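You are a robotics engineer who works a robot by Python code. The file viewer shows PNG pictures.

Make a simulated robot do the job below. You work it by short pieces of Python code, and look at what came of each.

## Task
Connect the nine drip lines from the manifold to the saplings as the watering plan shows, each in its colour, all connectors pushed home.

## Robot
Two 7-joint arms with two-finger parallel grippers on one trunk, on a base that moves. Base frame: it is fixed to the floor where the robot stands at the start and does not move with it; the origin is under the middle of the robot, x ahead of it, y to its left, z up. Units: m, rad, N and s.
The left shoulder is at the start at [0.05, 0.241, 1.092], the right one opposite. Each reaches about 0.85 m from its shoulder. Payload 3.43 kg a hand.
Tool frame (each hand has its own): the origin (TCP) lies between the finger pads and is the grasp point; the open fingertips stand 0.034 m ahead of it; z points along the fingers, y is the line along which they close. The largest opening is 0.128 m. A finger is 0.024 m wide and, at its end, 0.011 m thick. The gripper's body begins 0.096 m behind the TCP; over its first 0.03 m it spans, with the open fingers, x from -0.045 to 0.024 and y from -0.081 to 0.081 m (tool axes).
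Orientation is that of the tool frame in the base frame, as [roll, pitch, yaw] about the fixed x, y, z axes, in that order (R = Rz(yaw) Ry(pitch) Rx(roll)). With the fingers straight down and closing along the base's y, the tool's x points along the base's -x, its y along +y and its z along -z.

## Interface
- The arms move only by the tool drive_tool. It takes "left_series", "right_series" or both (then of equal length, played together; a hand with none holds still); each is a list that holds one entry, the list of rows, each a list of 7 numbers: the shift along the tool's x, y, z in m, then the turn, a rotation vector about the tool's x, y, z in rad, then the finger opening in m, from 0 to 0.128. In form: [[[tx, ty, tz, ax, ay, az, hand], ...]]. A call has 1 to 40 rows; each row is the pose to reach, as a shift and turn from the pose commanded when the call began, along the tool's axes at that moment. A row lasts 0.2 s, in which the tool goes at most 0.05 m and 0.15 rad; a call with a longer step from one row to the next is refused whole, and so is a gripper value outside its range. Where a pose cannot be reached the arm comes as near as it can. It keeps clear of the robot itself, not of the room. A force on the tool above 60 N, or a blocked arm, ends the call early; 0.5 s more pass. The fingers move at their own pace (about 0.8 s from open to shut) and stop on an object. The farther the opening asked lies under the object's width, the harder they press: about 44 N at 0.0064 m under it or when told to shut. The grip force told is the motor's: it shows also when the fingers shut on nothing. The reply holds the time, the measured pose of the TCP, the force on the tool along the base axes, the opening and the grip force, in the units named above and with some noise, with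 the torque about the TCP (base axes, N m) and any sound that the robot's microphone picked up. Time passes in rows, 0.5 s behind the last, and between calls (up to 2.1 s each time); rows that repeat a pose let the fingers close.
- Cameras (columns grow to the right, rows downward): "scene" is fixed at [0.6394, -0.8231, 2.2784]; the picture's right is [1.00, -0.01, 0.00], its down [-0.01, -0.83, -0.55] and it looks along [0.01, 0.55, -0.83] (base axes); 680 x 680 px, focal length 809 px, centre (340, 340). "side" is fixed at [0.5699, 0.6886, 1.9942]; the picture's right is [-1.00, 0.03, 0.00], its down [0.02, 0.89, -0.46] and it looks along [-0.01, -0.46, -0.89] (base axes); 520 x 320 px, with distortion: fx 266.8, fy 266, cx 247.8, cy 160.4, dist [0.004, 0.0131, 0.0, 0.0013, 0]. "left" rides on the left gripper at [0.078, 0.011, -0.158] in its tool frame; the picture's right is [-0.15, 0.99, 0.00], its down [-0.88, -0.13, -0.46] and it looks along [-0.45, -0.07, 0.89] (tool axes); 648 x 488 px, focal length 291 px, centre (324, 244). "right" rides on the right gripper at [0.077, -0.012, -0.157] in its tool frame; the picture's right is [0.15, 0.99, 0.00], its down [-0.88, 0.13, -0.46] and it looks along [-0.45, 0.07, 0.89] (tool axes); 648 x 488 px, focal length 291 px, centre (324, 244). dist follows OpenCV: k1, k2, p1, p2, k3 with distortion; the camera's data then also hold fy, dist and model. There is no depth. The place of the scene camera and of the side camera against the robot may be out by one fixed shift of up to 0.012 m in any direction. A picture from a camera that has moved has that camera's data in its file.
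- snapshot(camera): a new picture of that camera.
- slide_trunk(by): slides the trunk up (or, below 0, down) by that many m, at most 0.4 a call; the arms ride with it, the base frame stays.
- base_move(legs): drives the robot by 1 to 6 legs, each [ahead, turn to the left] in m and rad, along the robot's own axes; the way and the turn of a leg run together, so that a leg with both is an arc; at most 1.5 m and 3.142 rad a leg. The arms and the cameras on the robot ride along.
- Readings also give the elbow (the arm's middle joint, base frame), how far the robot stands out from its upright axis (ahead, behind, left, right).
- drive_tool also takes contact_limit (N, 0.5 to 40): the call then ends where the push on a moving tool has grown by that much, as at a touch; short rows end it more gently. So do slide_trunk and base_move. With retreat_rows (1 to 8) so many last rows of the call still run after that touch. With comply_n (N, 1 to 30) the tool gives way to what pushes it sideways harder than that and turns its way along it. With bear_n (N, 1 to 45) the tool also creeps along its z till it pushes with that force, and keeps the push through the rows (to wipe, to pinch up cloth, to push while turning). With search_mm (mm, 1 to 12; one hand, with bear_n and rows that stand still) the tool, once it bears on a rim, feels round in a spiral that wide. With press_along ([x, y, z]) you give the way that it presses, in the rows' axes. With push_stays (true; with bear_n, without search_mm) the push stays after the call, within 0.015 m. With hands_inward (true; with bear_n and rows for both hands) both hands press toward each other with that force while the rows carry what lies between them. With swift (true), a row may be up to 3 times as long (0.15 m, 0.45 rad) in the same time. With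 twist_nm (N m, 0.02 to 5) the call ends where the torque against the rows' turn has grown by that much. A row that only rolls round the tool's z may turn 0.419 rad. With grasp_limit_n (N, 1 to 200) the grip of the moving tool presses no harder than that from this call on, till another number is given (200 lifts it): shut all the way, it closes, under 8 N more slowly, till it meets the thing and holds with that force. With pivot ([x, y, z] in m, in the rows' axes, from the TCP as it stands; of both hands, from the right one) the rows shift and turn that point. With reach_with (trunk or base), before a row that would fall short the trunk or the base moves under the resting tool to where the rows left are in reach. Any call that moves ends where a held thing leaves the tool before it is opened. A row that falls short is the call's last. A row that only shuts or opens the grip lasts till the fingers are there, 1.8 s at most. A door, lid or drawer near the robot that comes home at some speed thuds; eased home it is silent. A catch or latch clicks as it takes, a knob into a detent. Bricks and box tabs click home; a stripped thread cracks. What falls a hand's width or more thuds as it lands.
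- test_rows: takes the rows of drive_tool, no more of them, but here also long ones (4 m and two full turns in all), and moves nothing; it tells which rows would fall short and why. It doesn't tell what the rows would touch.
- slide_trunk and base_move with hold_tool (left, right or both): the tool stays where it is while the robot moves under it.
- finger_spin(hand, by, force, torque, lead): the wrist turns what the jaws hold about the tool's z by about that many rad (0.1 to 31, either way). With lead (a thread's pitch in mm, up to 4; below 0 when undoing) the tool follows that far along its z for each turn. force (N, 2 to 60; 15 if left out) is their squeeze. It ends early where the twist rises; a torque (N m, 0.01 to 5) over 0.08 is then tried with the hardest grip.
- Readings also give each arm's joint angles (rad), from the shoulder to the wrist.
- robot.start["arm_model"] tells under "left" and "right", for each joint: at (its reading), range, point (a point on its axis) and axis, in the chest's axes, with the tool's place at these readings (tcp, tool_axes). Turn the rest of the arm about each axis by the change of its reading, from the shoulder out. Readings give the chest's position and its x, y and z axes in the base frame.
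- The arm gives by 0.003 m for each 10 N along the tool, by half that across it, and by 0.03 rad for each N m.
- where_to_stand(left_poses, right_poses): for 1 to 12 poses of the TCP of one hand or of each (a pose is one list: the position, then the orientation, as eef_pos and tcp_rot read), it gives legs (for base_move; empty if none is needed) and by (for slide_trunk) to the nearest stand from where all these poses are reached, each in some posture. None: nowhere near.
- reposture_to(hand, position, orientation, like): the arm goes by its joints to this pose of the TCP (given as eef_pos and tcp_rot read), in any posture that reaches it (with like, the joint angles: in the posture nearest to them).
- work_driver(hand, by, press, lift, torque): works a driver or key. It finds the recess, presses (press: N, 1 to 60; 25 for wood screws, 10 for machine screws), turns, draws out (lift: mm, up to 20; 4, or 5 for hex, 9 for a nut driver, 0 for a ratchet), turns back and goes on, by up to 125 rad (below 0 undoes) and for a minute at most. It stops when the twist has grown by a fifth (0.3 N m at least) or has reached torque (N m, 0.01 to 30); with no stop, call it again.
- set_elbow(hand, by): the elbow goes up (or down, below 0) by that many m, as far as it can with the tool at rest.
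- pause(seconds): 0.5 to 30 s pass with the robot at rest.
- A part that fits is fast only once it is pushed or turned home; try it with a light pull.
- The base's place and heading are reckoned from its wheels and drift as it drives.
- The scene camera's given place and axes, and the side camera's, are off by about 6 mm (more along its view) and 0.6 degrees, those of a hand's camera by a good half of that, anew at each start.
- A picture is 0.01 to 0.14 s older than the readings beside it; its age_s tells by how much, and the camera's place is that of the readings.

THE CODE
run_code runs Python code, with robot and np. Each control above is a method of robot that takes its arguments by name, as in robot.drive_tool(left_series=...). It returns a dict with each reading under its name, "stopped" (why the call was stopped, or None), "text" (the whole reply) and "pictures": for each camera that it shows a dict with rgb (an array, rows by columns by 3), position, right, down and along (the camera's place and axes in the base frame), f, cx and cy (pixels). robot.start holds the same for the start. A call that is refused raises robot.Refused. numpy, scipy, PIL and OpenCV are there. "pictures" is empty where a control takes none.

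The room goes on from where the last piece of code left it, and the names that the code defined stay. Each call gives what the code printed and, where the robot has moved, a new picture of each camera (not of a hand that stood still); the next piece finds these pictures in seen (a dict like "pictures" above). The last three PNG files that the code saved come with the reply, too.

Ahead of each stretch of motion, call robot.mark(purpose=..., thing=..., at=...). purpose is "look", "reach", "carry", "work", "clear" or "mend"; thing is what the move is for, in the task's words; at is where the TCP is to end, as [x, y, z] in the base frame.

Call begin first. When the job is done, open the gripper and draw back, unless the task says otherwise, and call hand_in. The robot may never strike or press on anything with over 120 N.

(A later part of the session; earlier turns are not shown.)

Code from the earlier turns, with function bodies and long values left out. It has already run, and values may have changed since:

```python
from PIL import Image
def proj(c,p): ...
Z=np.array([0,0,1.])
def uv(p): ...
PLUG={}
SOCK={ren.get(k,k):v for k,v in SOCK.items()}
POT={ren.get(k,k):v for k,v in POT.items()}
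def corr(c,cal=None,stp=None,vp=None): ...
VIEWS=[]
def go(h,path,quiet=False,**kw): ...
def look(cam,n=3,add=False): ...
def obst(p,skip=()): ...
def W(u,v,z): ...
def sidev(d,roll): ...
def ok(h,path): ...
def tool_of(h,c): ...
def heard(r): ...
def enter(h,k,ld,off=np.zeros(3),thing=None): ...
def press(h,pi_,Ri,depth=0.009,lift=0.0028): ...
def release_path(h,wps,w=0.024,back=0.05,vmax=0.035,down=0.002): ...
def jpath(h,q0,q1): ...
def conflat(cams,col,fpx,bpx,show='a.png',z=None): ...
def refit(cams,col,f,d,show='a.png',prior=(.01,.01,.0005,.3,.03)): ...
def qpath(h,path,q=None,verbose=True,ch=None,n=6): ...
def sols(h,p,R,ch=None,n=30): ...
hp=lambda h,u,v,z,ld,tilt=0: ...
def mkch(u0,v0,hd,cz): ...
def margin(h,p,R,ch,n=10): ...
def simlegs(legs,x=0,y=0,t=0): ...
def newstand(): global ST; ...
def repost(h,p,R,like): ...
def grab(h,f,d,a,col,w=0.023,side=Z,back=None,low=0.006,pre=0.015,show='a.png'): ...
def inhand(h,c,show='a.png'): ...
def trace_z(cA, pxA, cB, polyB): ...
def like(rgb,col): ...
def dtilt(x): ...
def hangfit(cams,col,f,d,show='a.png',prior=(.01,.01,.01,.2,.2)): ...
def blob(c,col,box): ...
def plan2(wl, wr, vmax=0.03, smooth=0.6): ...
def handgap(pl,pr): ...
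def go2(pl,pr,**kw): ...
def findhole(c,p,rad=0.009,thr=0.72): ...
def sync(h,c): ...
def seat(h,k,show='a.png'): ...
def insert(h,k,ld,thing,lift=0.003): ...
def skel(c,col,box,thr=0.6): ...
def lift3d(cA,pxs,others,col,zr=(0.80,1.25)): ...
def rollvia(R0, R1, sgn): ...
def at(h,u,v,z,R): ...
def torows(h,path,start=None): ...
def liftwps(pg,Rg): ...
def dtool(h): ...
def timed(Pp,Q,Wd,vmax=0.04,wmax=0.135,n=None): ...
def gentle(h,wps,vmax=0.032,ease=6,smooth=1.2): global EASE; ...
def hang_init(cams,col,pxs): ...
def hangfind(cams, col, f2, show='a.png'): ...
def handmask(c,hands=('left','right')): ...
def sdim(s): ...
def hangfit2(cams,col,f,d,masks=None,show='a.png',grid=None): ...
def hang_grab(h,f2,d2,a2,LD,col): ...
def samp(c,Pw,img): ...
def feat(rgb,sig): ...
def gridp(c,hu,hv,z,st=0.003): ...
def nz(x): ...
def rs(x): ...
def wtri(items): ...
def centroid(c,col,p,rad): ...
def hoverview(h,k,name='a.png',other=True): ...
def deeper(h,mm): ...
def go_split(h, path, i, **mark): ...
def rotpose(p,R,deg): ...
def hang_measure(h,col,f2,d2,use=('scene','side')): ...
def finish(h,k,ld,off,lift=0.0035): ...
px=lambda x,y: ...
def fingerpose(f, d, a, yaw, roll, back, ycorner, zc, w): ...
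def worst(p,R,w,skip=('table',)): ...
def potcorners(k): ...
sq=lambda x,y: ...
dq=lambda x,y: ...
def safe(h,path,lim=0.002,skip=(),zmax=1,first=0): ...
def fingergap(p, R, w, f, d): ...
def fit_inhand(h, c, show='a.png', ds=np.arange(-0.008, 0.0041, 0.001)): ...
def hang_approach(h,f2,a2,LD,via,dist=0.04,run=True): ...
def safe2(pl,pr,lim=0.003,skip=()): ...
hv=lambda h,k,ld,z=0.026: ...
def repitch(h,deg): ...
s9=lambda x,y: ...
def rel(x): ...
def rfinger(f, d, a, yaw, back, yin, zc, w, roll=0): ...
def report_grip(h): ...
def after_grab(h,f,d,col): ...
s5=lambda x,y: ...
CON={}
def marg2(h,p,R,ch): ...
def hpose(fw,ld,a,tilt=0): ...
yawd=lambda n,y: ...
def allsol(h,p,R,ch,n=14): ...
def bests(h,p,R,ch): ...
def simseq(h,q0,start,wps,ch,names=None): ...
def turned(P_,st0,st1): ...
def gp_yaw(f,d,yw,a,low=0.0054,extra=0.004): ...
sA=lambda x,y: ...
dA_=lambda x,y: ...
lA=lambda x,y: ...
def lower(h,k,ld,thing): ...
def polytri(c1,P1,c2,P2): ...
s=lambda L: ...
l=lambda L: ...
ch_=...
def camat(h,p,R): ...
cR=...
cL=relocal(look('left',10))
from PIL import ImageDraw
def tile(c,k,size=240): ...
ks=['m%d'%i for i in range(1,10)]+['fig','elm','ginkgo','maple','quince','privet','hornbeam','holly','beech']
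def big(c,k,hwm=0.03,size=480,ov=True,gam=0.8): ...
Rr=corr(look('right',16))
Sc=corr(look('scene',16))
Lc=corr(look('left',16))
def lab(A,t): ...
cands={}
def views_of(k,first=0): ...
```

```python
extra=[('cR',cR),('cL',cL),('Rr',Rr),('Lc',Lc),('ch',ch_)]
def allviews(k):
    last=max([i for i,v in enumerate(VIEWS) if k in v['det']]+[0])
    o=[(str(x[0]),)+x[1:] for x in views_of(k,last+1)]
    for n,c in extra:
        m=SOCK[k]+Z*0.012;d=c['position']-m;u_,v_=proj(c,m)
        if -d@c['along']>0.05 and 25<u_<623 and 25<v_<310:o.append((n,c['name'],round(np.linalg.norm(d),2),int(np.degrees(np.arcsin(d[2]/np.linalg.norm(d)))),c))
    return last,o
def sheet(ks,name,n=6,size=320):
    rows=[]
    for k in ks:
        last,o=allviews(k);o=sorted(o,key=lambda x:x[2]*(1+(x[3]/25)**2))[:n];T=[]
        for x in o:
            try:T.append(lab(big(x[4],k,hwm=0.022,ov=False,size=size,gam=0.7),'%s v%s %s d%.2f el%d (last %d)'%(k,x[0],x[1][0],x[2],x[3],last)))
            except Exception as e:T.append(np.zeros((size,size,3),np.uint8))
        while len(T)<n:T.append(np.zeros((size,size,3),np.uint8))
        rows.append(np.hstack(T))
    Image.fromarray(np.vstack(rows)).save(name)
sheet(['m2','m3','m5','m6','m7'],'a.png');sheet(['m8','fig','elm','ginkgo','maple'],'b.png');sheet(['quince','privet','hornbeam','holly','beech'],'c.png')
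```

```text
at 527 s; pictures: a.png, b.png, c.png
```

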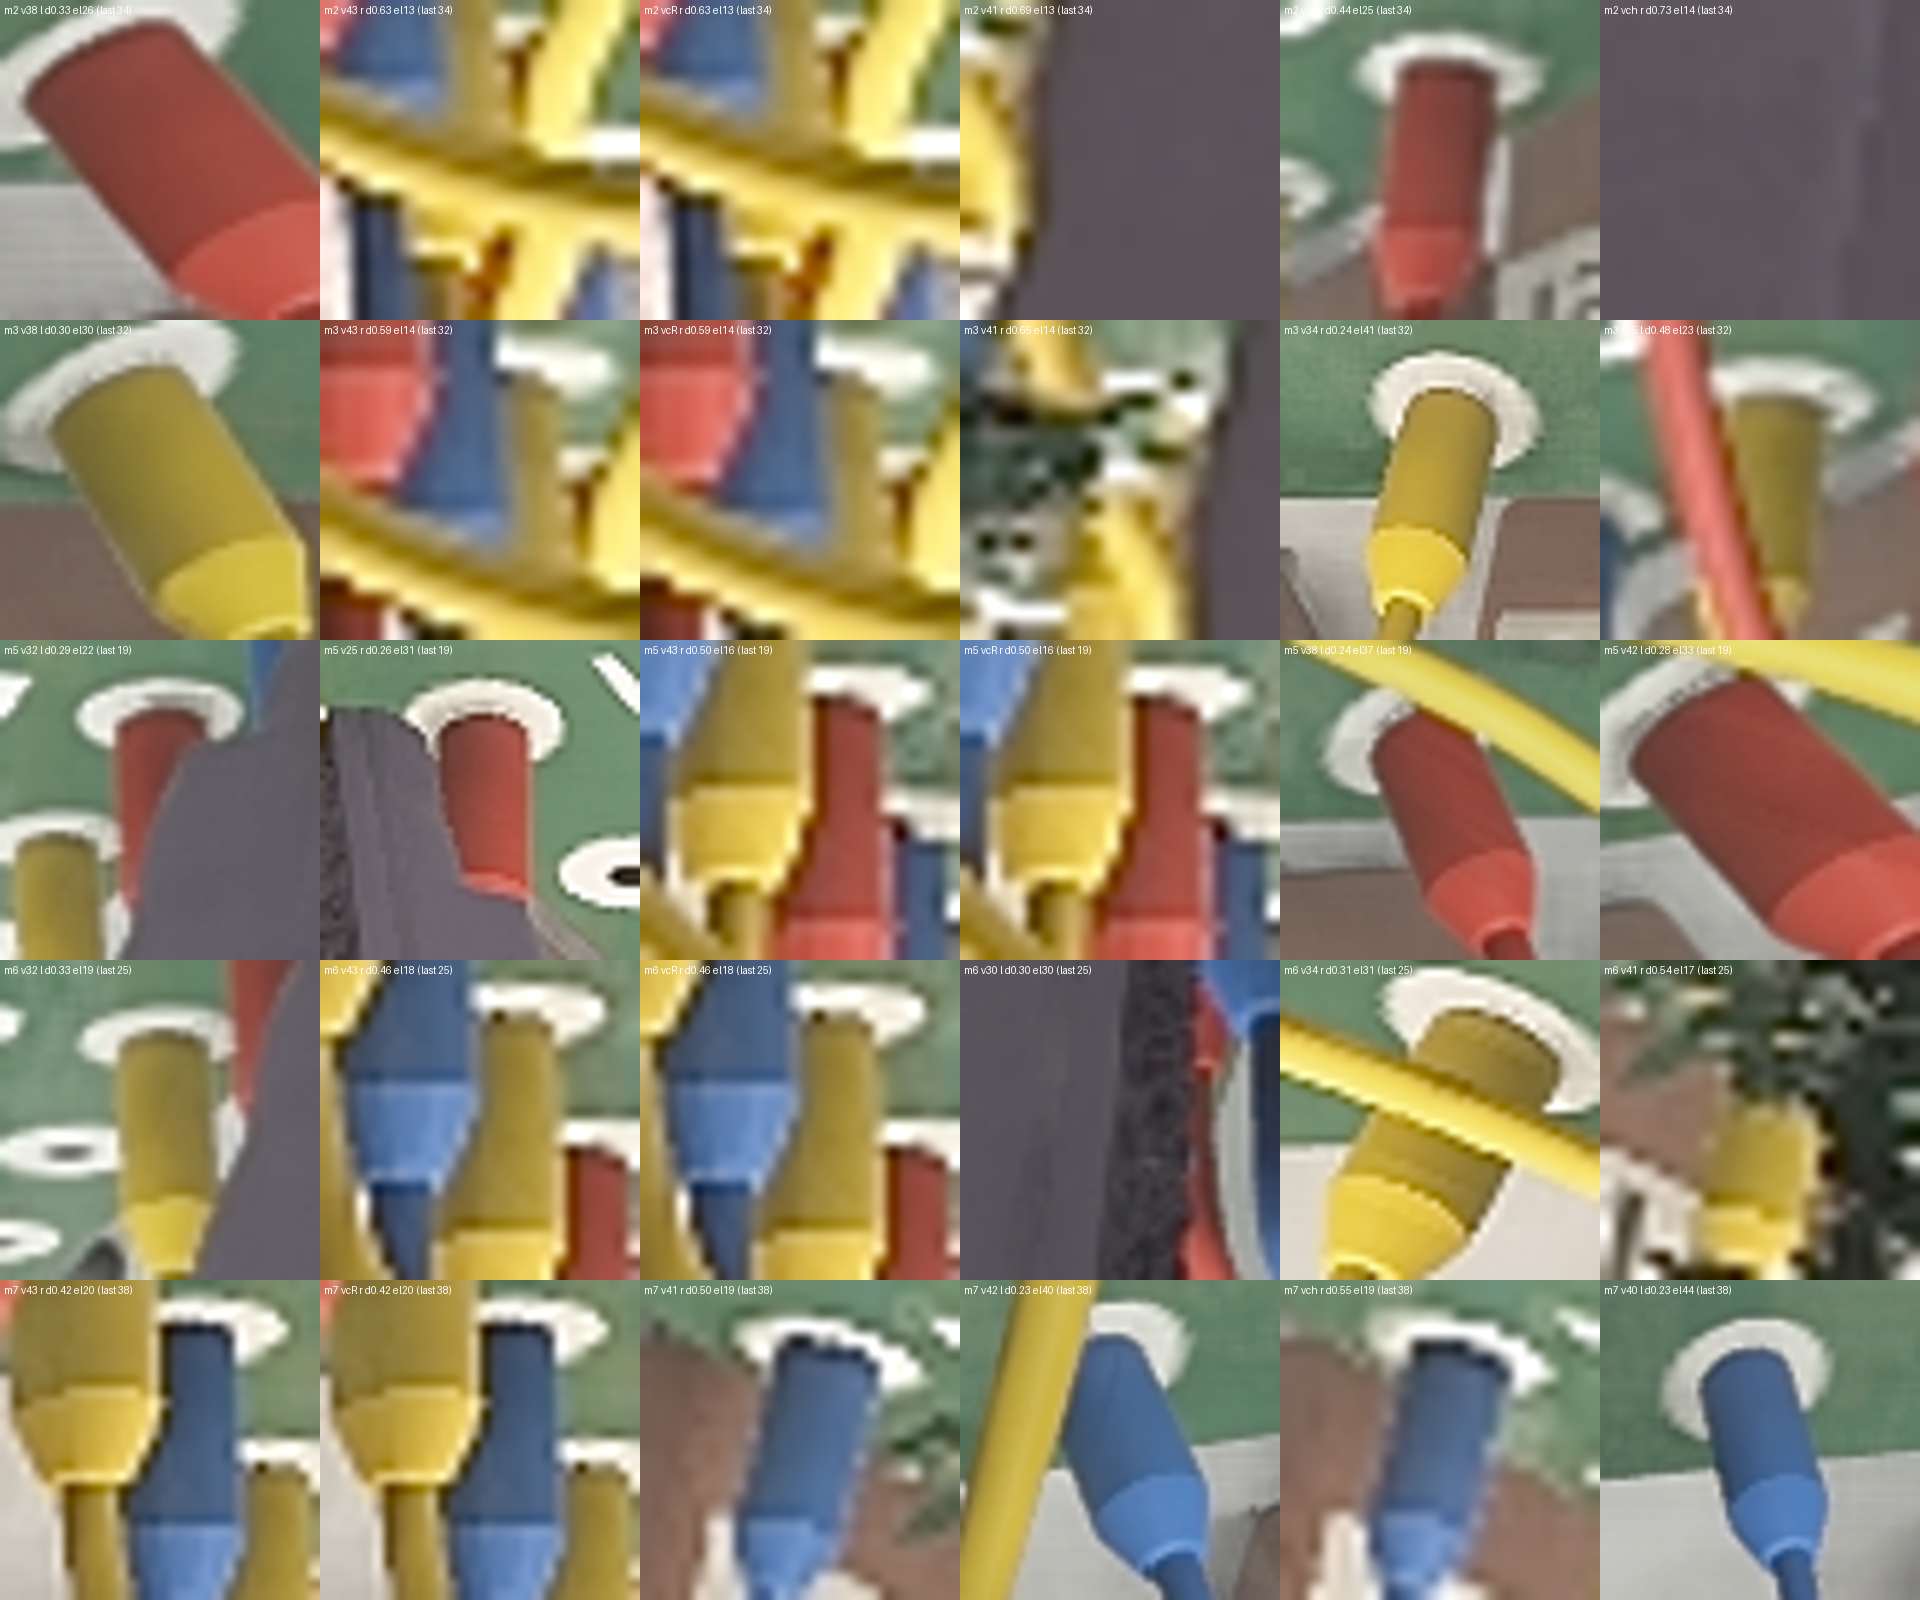

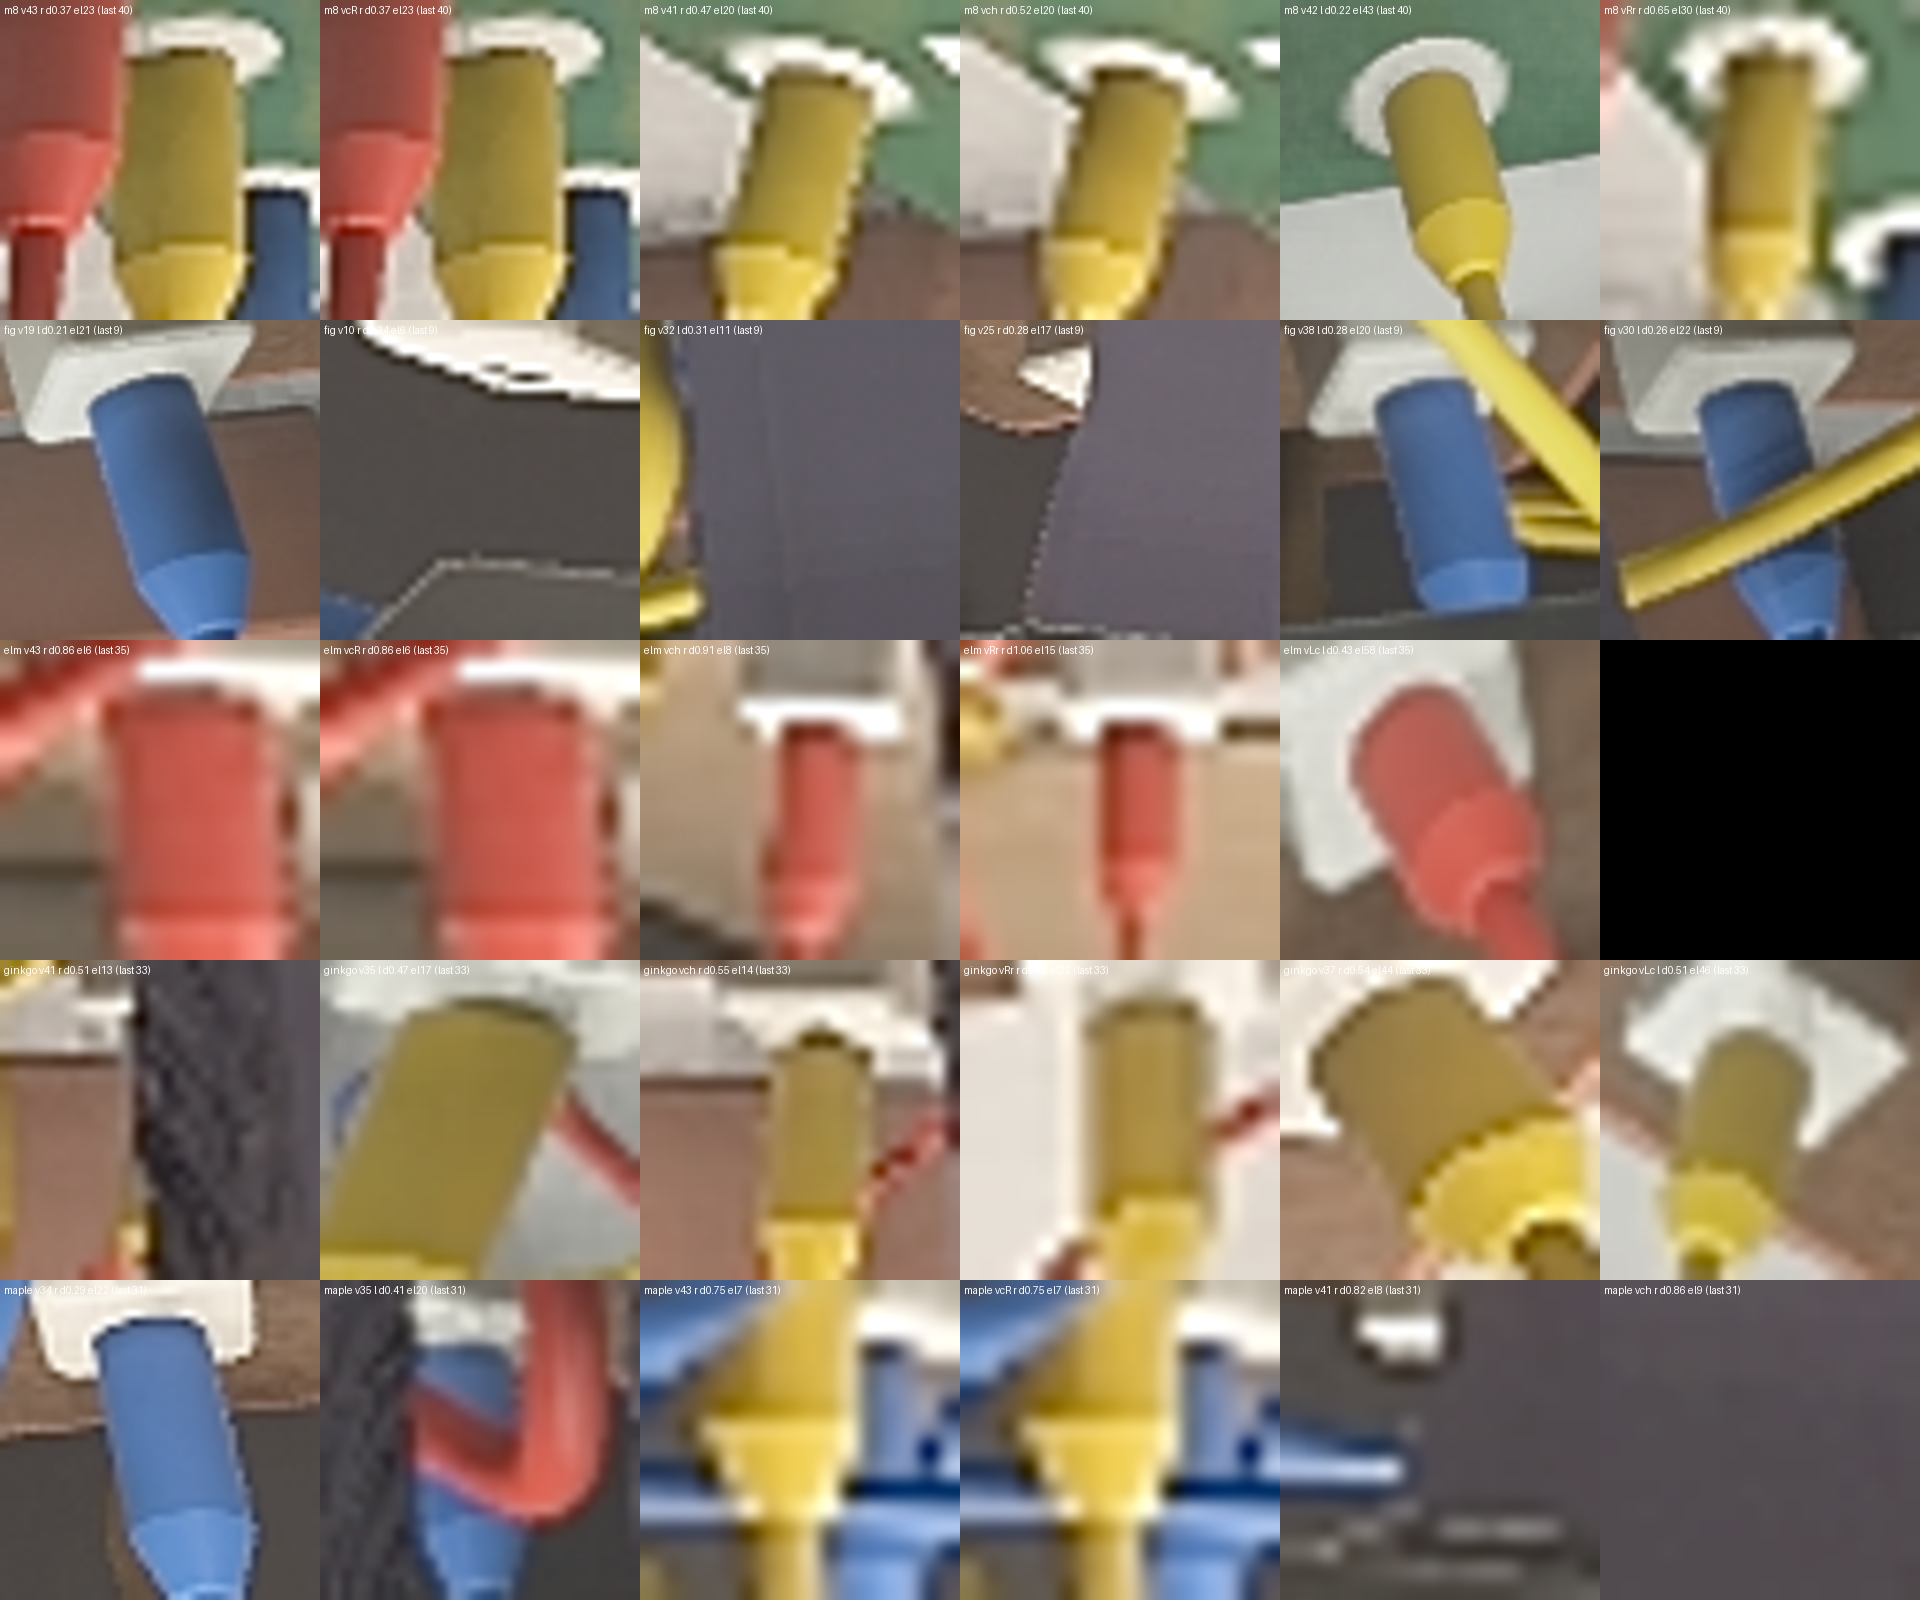

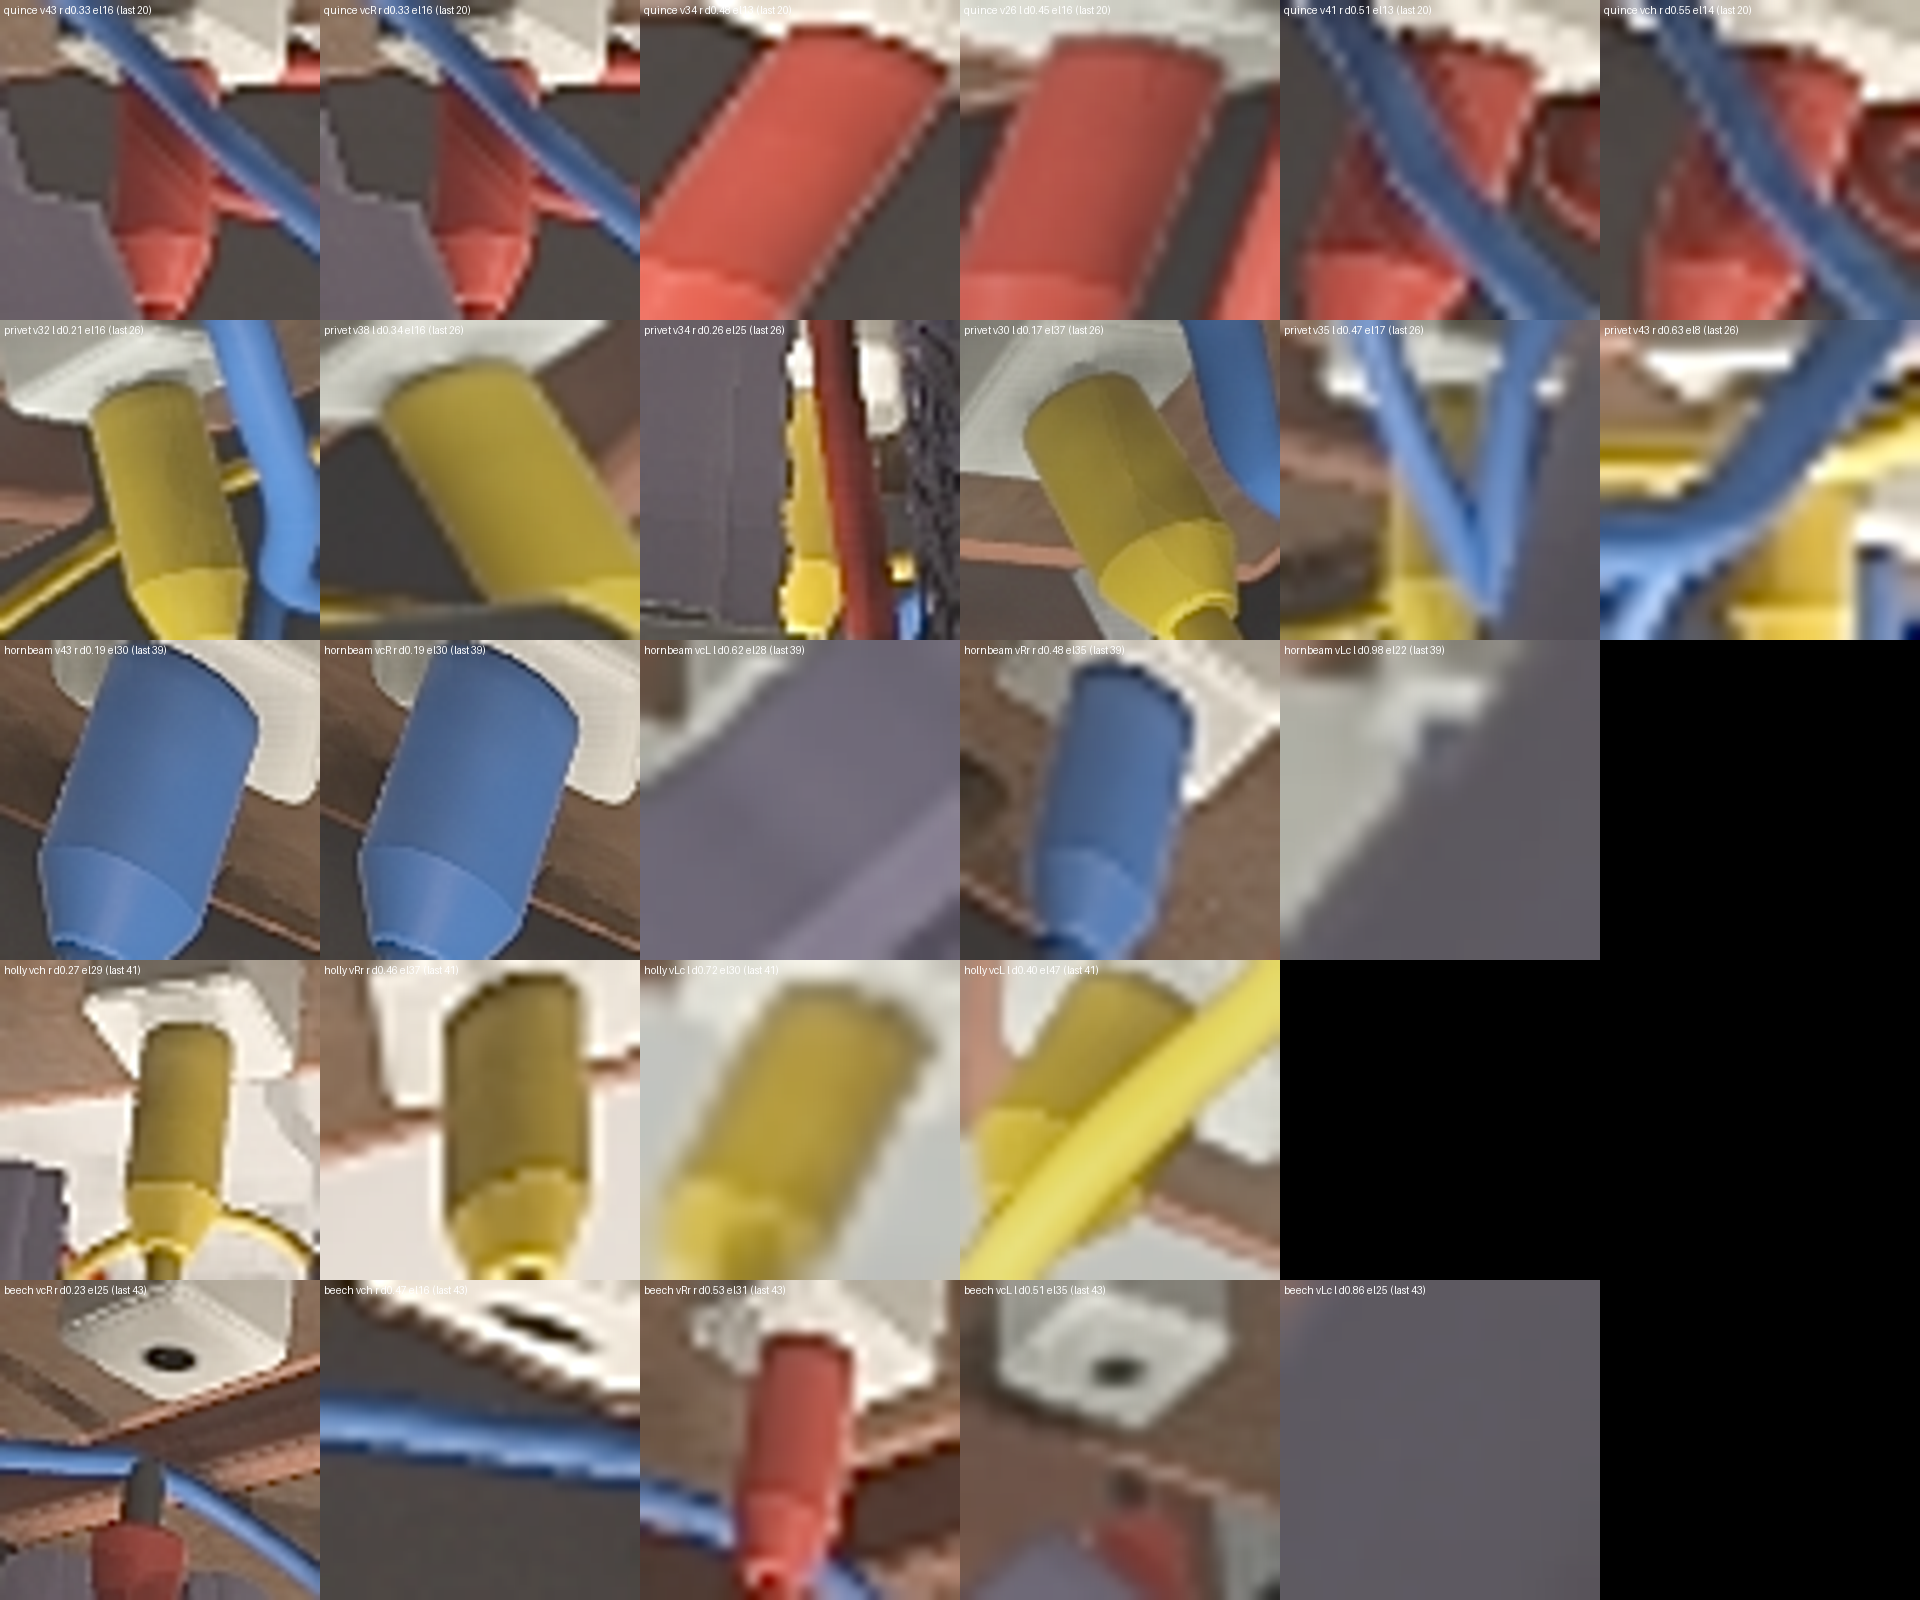

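```python
from scipy.ndimage import map_coordinates
print(CON);print(POT['ginkgo'])
def samp(c,P):
    q=proj(c,P);return np.stack([map_coordinates(c['rgb'][...,i].astype(float),[q[:,1],q[:,0]],order=1,mode='nearest') for i in range(3)],1)
def chroma(X,col):
    R_,G_,B_=X.T
    return {'y':(R_+G_)/2-B_,'r':R_-(G_+B_)/2,'b':B_-R_}[col]
RB=0.0053
def gapview(c,k):
    col=PLUG[k];S_=SOCK[k];d=c['position']-S_;n=d*[1,1,0];n/=np.linalg.norm(n);el=np.arcsin(d[2]/np.linalg.norm(d));t=np.cross(Z,n)
    zs=np.arange(-0.004,0.0121,0.0001);gs=[]
    for an in(-0.6,0,0.6):
        P=S_+RB*(n*np.cos(an)+t*np.sin(an))+np.outer(zs,Z);X=samp(c,P);y=chroma(X,col)
        hi=np.median(y[zs>0.008]);i0=y[zs<0.006].argmin();lo=y[i0]
        if hi-lo<30 or y[zs>0.007].std()>0.25*(hi-lo) or X[:i0+15].min(1).max()<110: return None
        lo=max(lo,np.median(y[max(0,i0-8):i0+8]));th=(hi+lo)/2;i=np.where(y[:120]<th)[0]
        if not len(i):return None
        gs.append(zs[i[-1]])
    ring=None
    if k[0]=='m' and k!='maple':
        ss=np.arange(0.007,0.020,0.0001);X=samp(c,S_+np.outer(ss,n));y=X[:,0];hi=y[ss<0.0115].max();lo=np.median(y[ss>0.016]);i=np.where(y>(hi+lo)/2)[0]
        if hi-lo>40 and len(i) and i[-1]<len(ss)-10: ring=ss[i[-1]]
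    return np.array(gs)*1000,np.degrees(el),ring
for k in ks:
    last,o=allviews(k);s=''
    for x in o:
        if x[3]>47 or x[2]>0.7 or (k=='beech' and x[0]!='Rr') or x[0]=='cR':continue
        g=gapview(x[4],k)
        if g is None or np.ptp(g[0])>1.5:continue
        s+=' | v%s d%.2f e%d g%.1f'%(x[0],x[2],g[1],g[0].mean())+('' if g[2] is None else ' r%.1f'%(g[2]*1000))
    print(k,s)
```

```text
{'B1': (array([ 0.6877, -0.0036,  0.806 ]), array([-0.2629,  0.9648,  0.    ])), 'B2': (array([ 0.6146, -0.0326,  0.806 ]), array([-0.4595,  0.8882,  0.    ])), 'R1': (array([ 0.8758, -0.2509,  0.806 ]), array([ 0.8116, -0.5842,  0.    ])), 'R2': (array([ 0.8338, -0.2988,  0.806 ]), array([ 0.6597, -0.7515,  0.    ])), 'Y1': (array([ 0.826 , -0.4092,  0.806 ]), array([ 0.2237, -0.9747,  0.    ])), 'Y2': (array([ 0.7815, -0.4227,  0.806 ]), array([ 0.1783, -0.984 ,  0.    ])), 'Ya': (array([ 0.7442, -0.353 ,  0.806 ]), array([ 0.0993, -0.9951,  0.    ])), 'Yb': (array([ 0.8112, -0.3274,  0.806 ]), array([ 0.452, -0.892,  0.   ])), 'Rp': (array([ 0.8148, -0.1991,  0.806 ]), array([ 0.7669, -0.6418,  0.    ])), 'Rm': (array([ 0.7061, -0.246 ,  0.806 ]), array([-0.0133, -0.9999,  0.    ]))}
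{'c': array([0.5894, 0.0768, 0.864 ]), 'yaw': np.float64(0.31952585300942216), 'tree': array([0.615 , 0.0884, 0.86  ]), 'top': np.float64(0.9983306458577998)}
m1  | v9 d0.22 e28 g3.8 r10.9 | v10 d0.22 e26 g-0.0 r11.4 | v11 d0.34 e40 g2.4 r11.2 | v12 d0.55 e48 g3.2 r10.9 | v13 d0.68 e47 g3.7 r11.2 | v16 d0.42 e34 g2.6 r11.3 | v22 d0.66 e35 g3.9 r11.0 | v23 d0.29 e43 g3.0 r11.1 | v24 d0.42 e36 g2.7 r11.3 | v25 d0.42 e20 g3.1 r12.0 | v28 d0.54 e43 g3.5 r11.4 | v33 d0.41 e31 g2.9 r11.6 | v34 d0.23 e45 g2.9 r10.6 | v35 d0.41 e28 g3.5 r11.0
m2  | v35 d0.44 e26 g0.9 r11.7 | v38 d0.33 e28 g0.3 r10.8
m3  | v33 d0.39 e32 g1.5 r11.8 | v34 d0.24 e43 g1.1 r10.8 | v35 d0.48 e24 g2.6 r11.5 | v37 d0.69 e39 g2.6 r10.8 | v38 d0.30 e32 g1.4 r10.8 | vLc d0.57 e47 g3.4 r10.5
m4  | v34 d0.26 e40 g2.0 r10.8 | v35 d0.52 e22 g3.2 r11.0 | v37 d0.66 e41 g3.3 r11.2 | v38 d0.27 e36 g2.6 r11.1 | v40 d0.29 e35 g2.6 r11.0 | vLc d0.60 e45 g3.9 r11.1
m5  | v22 d0.54 e45 g2.1 r11.4 | v23 d0.40 e29 g1.5 r12.3 | v25 d0.26 e33 g1.4 r11.3 | v26 d0.26 e44 g1.1 r11.1 | v29 d0.53 e42 g2.3 r11.0 | v34 d0.28 e36 g1.4 r10.7 | v35 d0.56 e21 g2.3 r11.7 | v42 d0.28 e35 g1.3 | vLc d0.62 e43 g3.0 r10.9
m6  | v26 d0.29 e39 g0.5 r11.5 | v29 d0.56 e40 g2.1 r10.9 | v32 d0.33 e21 g1.4 r11.4 | v35 d0.60 e19 g2.7 r11.3 | v37 d0.62 e45 g1.5 r11.1 | v38 d0.23 e43 g0.6 r10.9 | v40 d0.24 e43 g0.7 r10.9 | v42 d0.25 e39 g0.6 r11.3 | vch d0.58 e19 g2.8 r11.9
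m7  | v40 d0.23 e46 g-0.4 r10.7 | v41 d0.50 e20 g1.4 r13.0 | vRr d0.68 e29 g2.4 r13.0 | vLc d0.68 e38 g3.2 r11.1 | vch d0.55 e20 g2.1 r11.4
m8  | v41 d0.47 e21 g1.9 r10.2 | v42 d0.22 e45 g0.7 r10.8 | vRr d0.65 e31 g2.0 r11.8 | vch d0.52 e22 g2.0 r11.5
m9  | v43 d0.33 e27 g5.7 r10.6
fig  | v16 d0.40 e28 g-0.0 | v19 d0.21 e24 g0.1 | v21 d0.52 e37 g1.0 | v22 d0.54 e38 g0.5 | v26 d0.27 e29 g0.3 | v28 d0.42 e48 g-0.0 | v30 d0.26 e25 g0.3 | v34 d0.31 e22 g0.2 | v37 d0.65 e36 g1.1 | v38 d0.28 e23 g0.5 | v40 d0.29 e23 g0.6 | v41 d0.61 e12 g-0.7 | v42 d0.31 e21 g0.1 | vch d0.65 e12 g0.9
elm 
ginkgo  | v35 d0.47 e18 g2.9 | v37 d0.54 e45 g-0.2 | vch d0.55 e15 g2.2
maple  | v34 d0.29 e24 g-0.7 | vLc d0.54 e43 g-0.3
quince  | v22 d0.47 e44 g0.2 | v26 d0.45 e17 g1.5 | v29 d0.70 e26 g2.7 | v34 d0.48 e14 g0.9 | vcL d0.47 e40 g1.4
privet  | v28 d0.49 e40 g1.7 | v29 d0.50 e38 g1.1 | v30 d0.17 e40 g0.4 | v31 d0.21 e43 g0.1 | v32 d0.21 e19 g1.0 | v33 d0.44 e22 g1.5 | v38 d0.34 e18 g1.8 | vLc d0.56 e41 g2.0
hornbeam  | v43 d0.19 e34 g-0.8 | vRr d0.48 e36 g-0.2
holly 
beech  | vRr d0.53 e32 g0.3
at 527 s; pictures: none, as the robot has not moved
```

```python
def zoom(c,x0,y0,x1,y1,s,name,step=10):
    im=Image.fromarray(np.clip(c['rgb'],0,255).astype(np.uint8)[y0:y1,x0:x1]).resize(((x1-x0)*s,(y1-y0)*s),Image.BICUBIC);D=ImageDraw.Draw(im)
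    for x in range((x0//step+1)*step,x1,step): D.line([((x-x0+.5)*s,0),((x-x0+.5)*s,8)],fill=(0,255,0));D.text(((x-x0+.5)*s+2,8),str(x),fill=(0,255,0))
    for y in range((y0//step+1)*step,y1,step): D.line([(0,(y-y0+.5)*s),(8,(y-y0+.5)*s)],fill=(0,255,0));D.text((10,(y-y0+.5)*s-5),str(y),fill=(0,255,0))
    im.save(name)
Sd=corr(look('side',10))
zoom(Lc,140,10,460,290,5,'a.png');zoom(Sc,250,200,470,440,6,'b.png');zoom(Sd,150,120,280,250,10,'c.png')
print({k:uv(SOCK[k]).round(3).tolist() for k in ks})
```

```text
{'m1': [0.715, 0.023, 0.831], 'm2': [0.715, -0.023, 0.831], 'm3': [0.715, -0.069, 0.831], 'm4': [0.715, -0.115, 0.831], 'm5': [0.715, -0.161, 0.831], 'm6': [0.715, -0.207, 0.831], 'm7': [0.715, -0.253, 0.831], 'm8': [0.715, -0.299, 0.831], 'm9': [0.715, -0.345, 0.831], 'fig': [0.794, -0.162, 0.881], 'elm': [0.641, 0.214, 0.881], 'ginkgo': [0.551, -0.136, 0.881], 'maple': [0.804, 0.092, 0.881], 'quince': [0.832, -0.375, 0.881], 'privet': [0.782, -0.033, 0.881], 'hornbeam': [0.813, -0.627, 0.881], 'holly': [0.472, -0.424, 0.881], 'beech': [0.796, -0.488, 0.881]}
at 527 s; pictures: a.png, b.png, c.png
```

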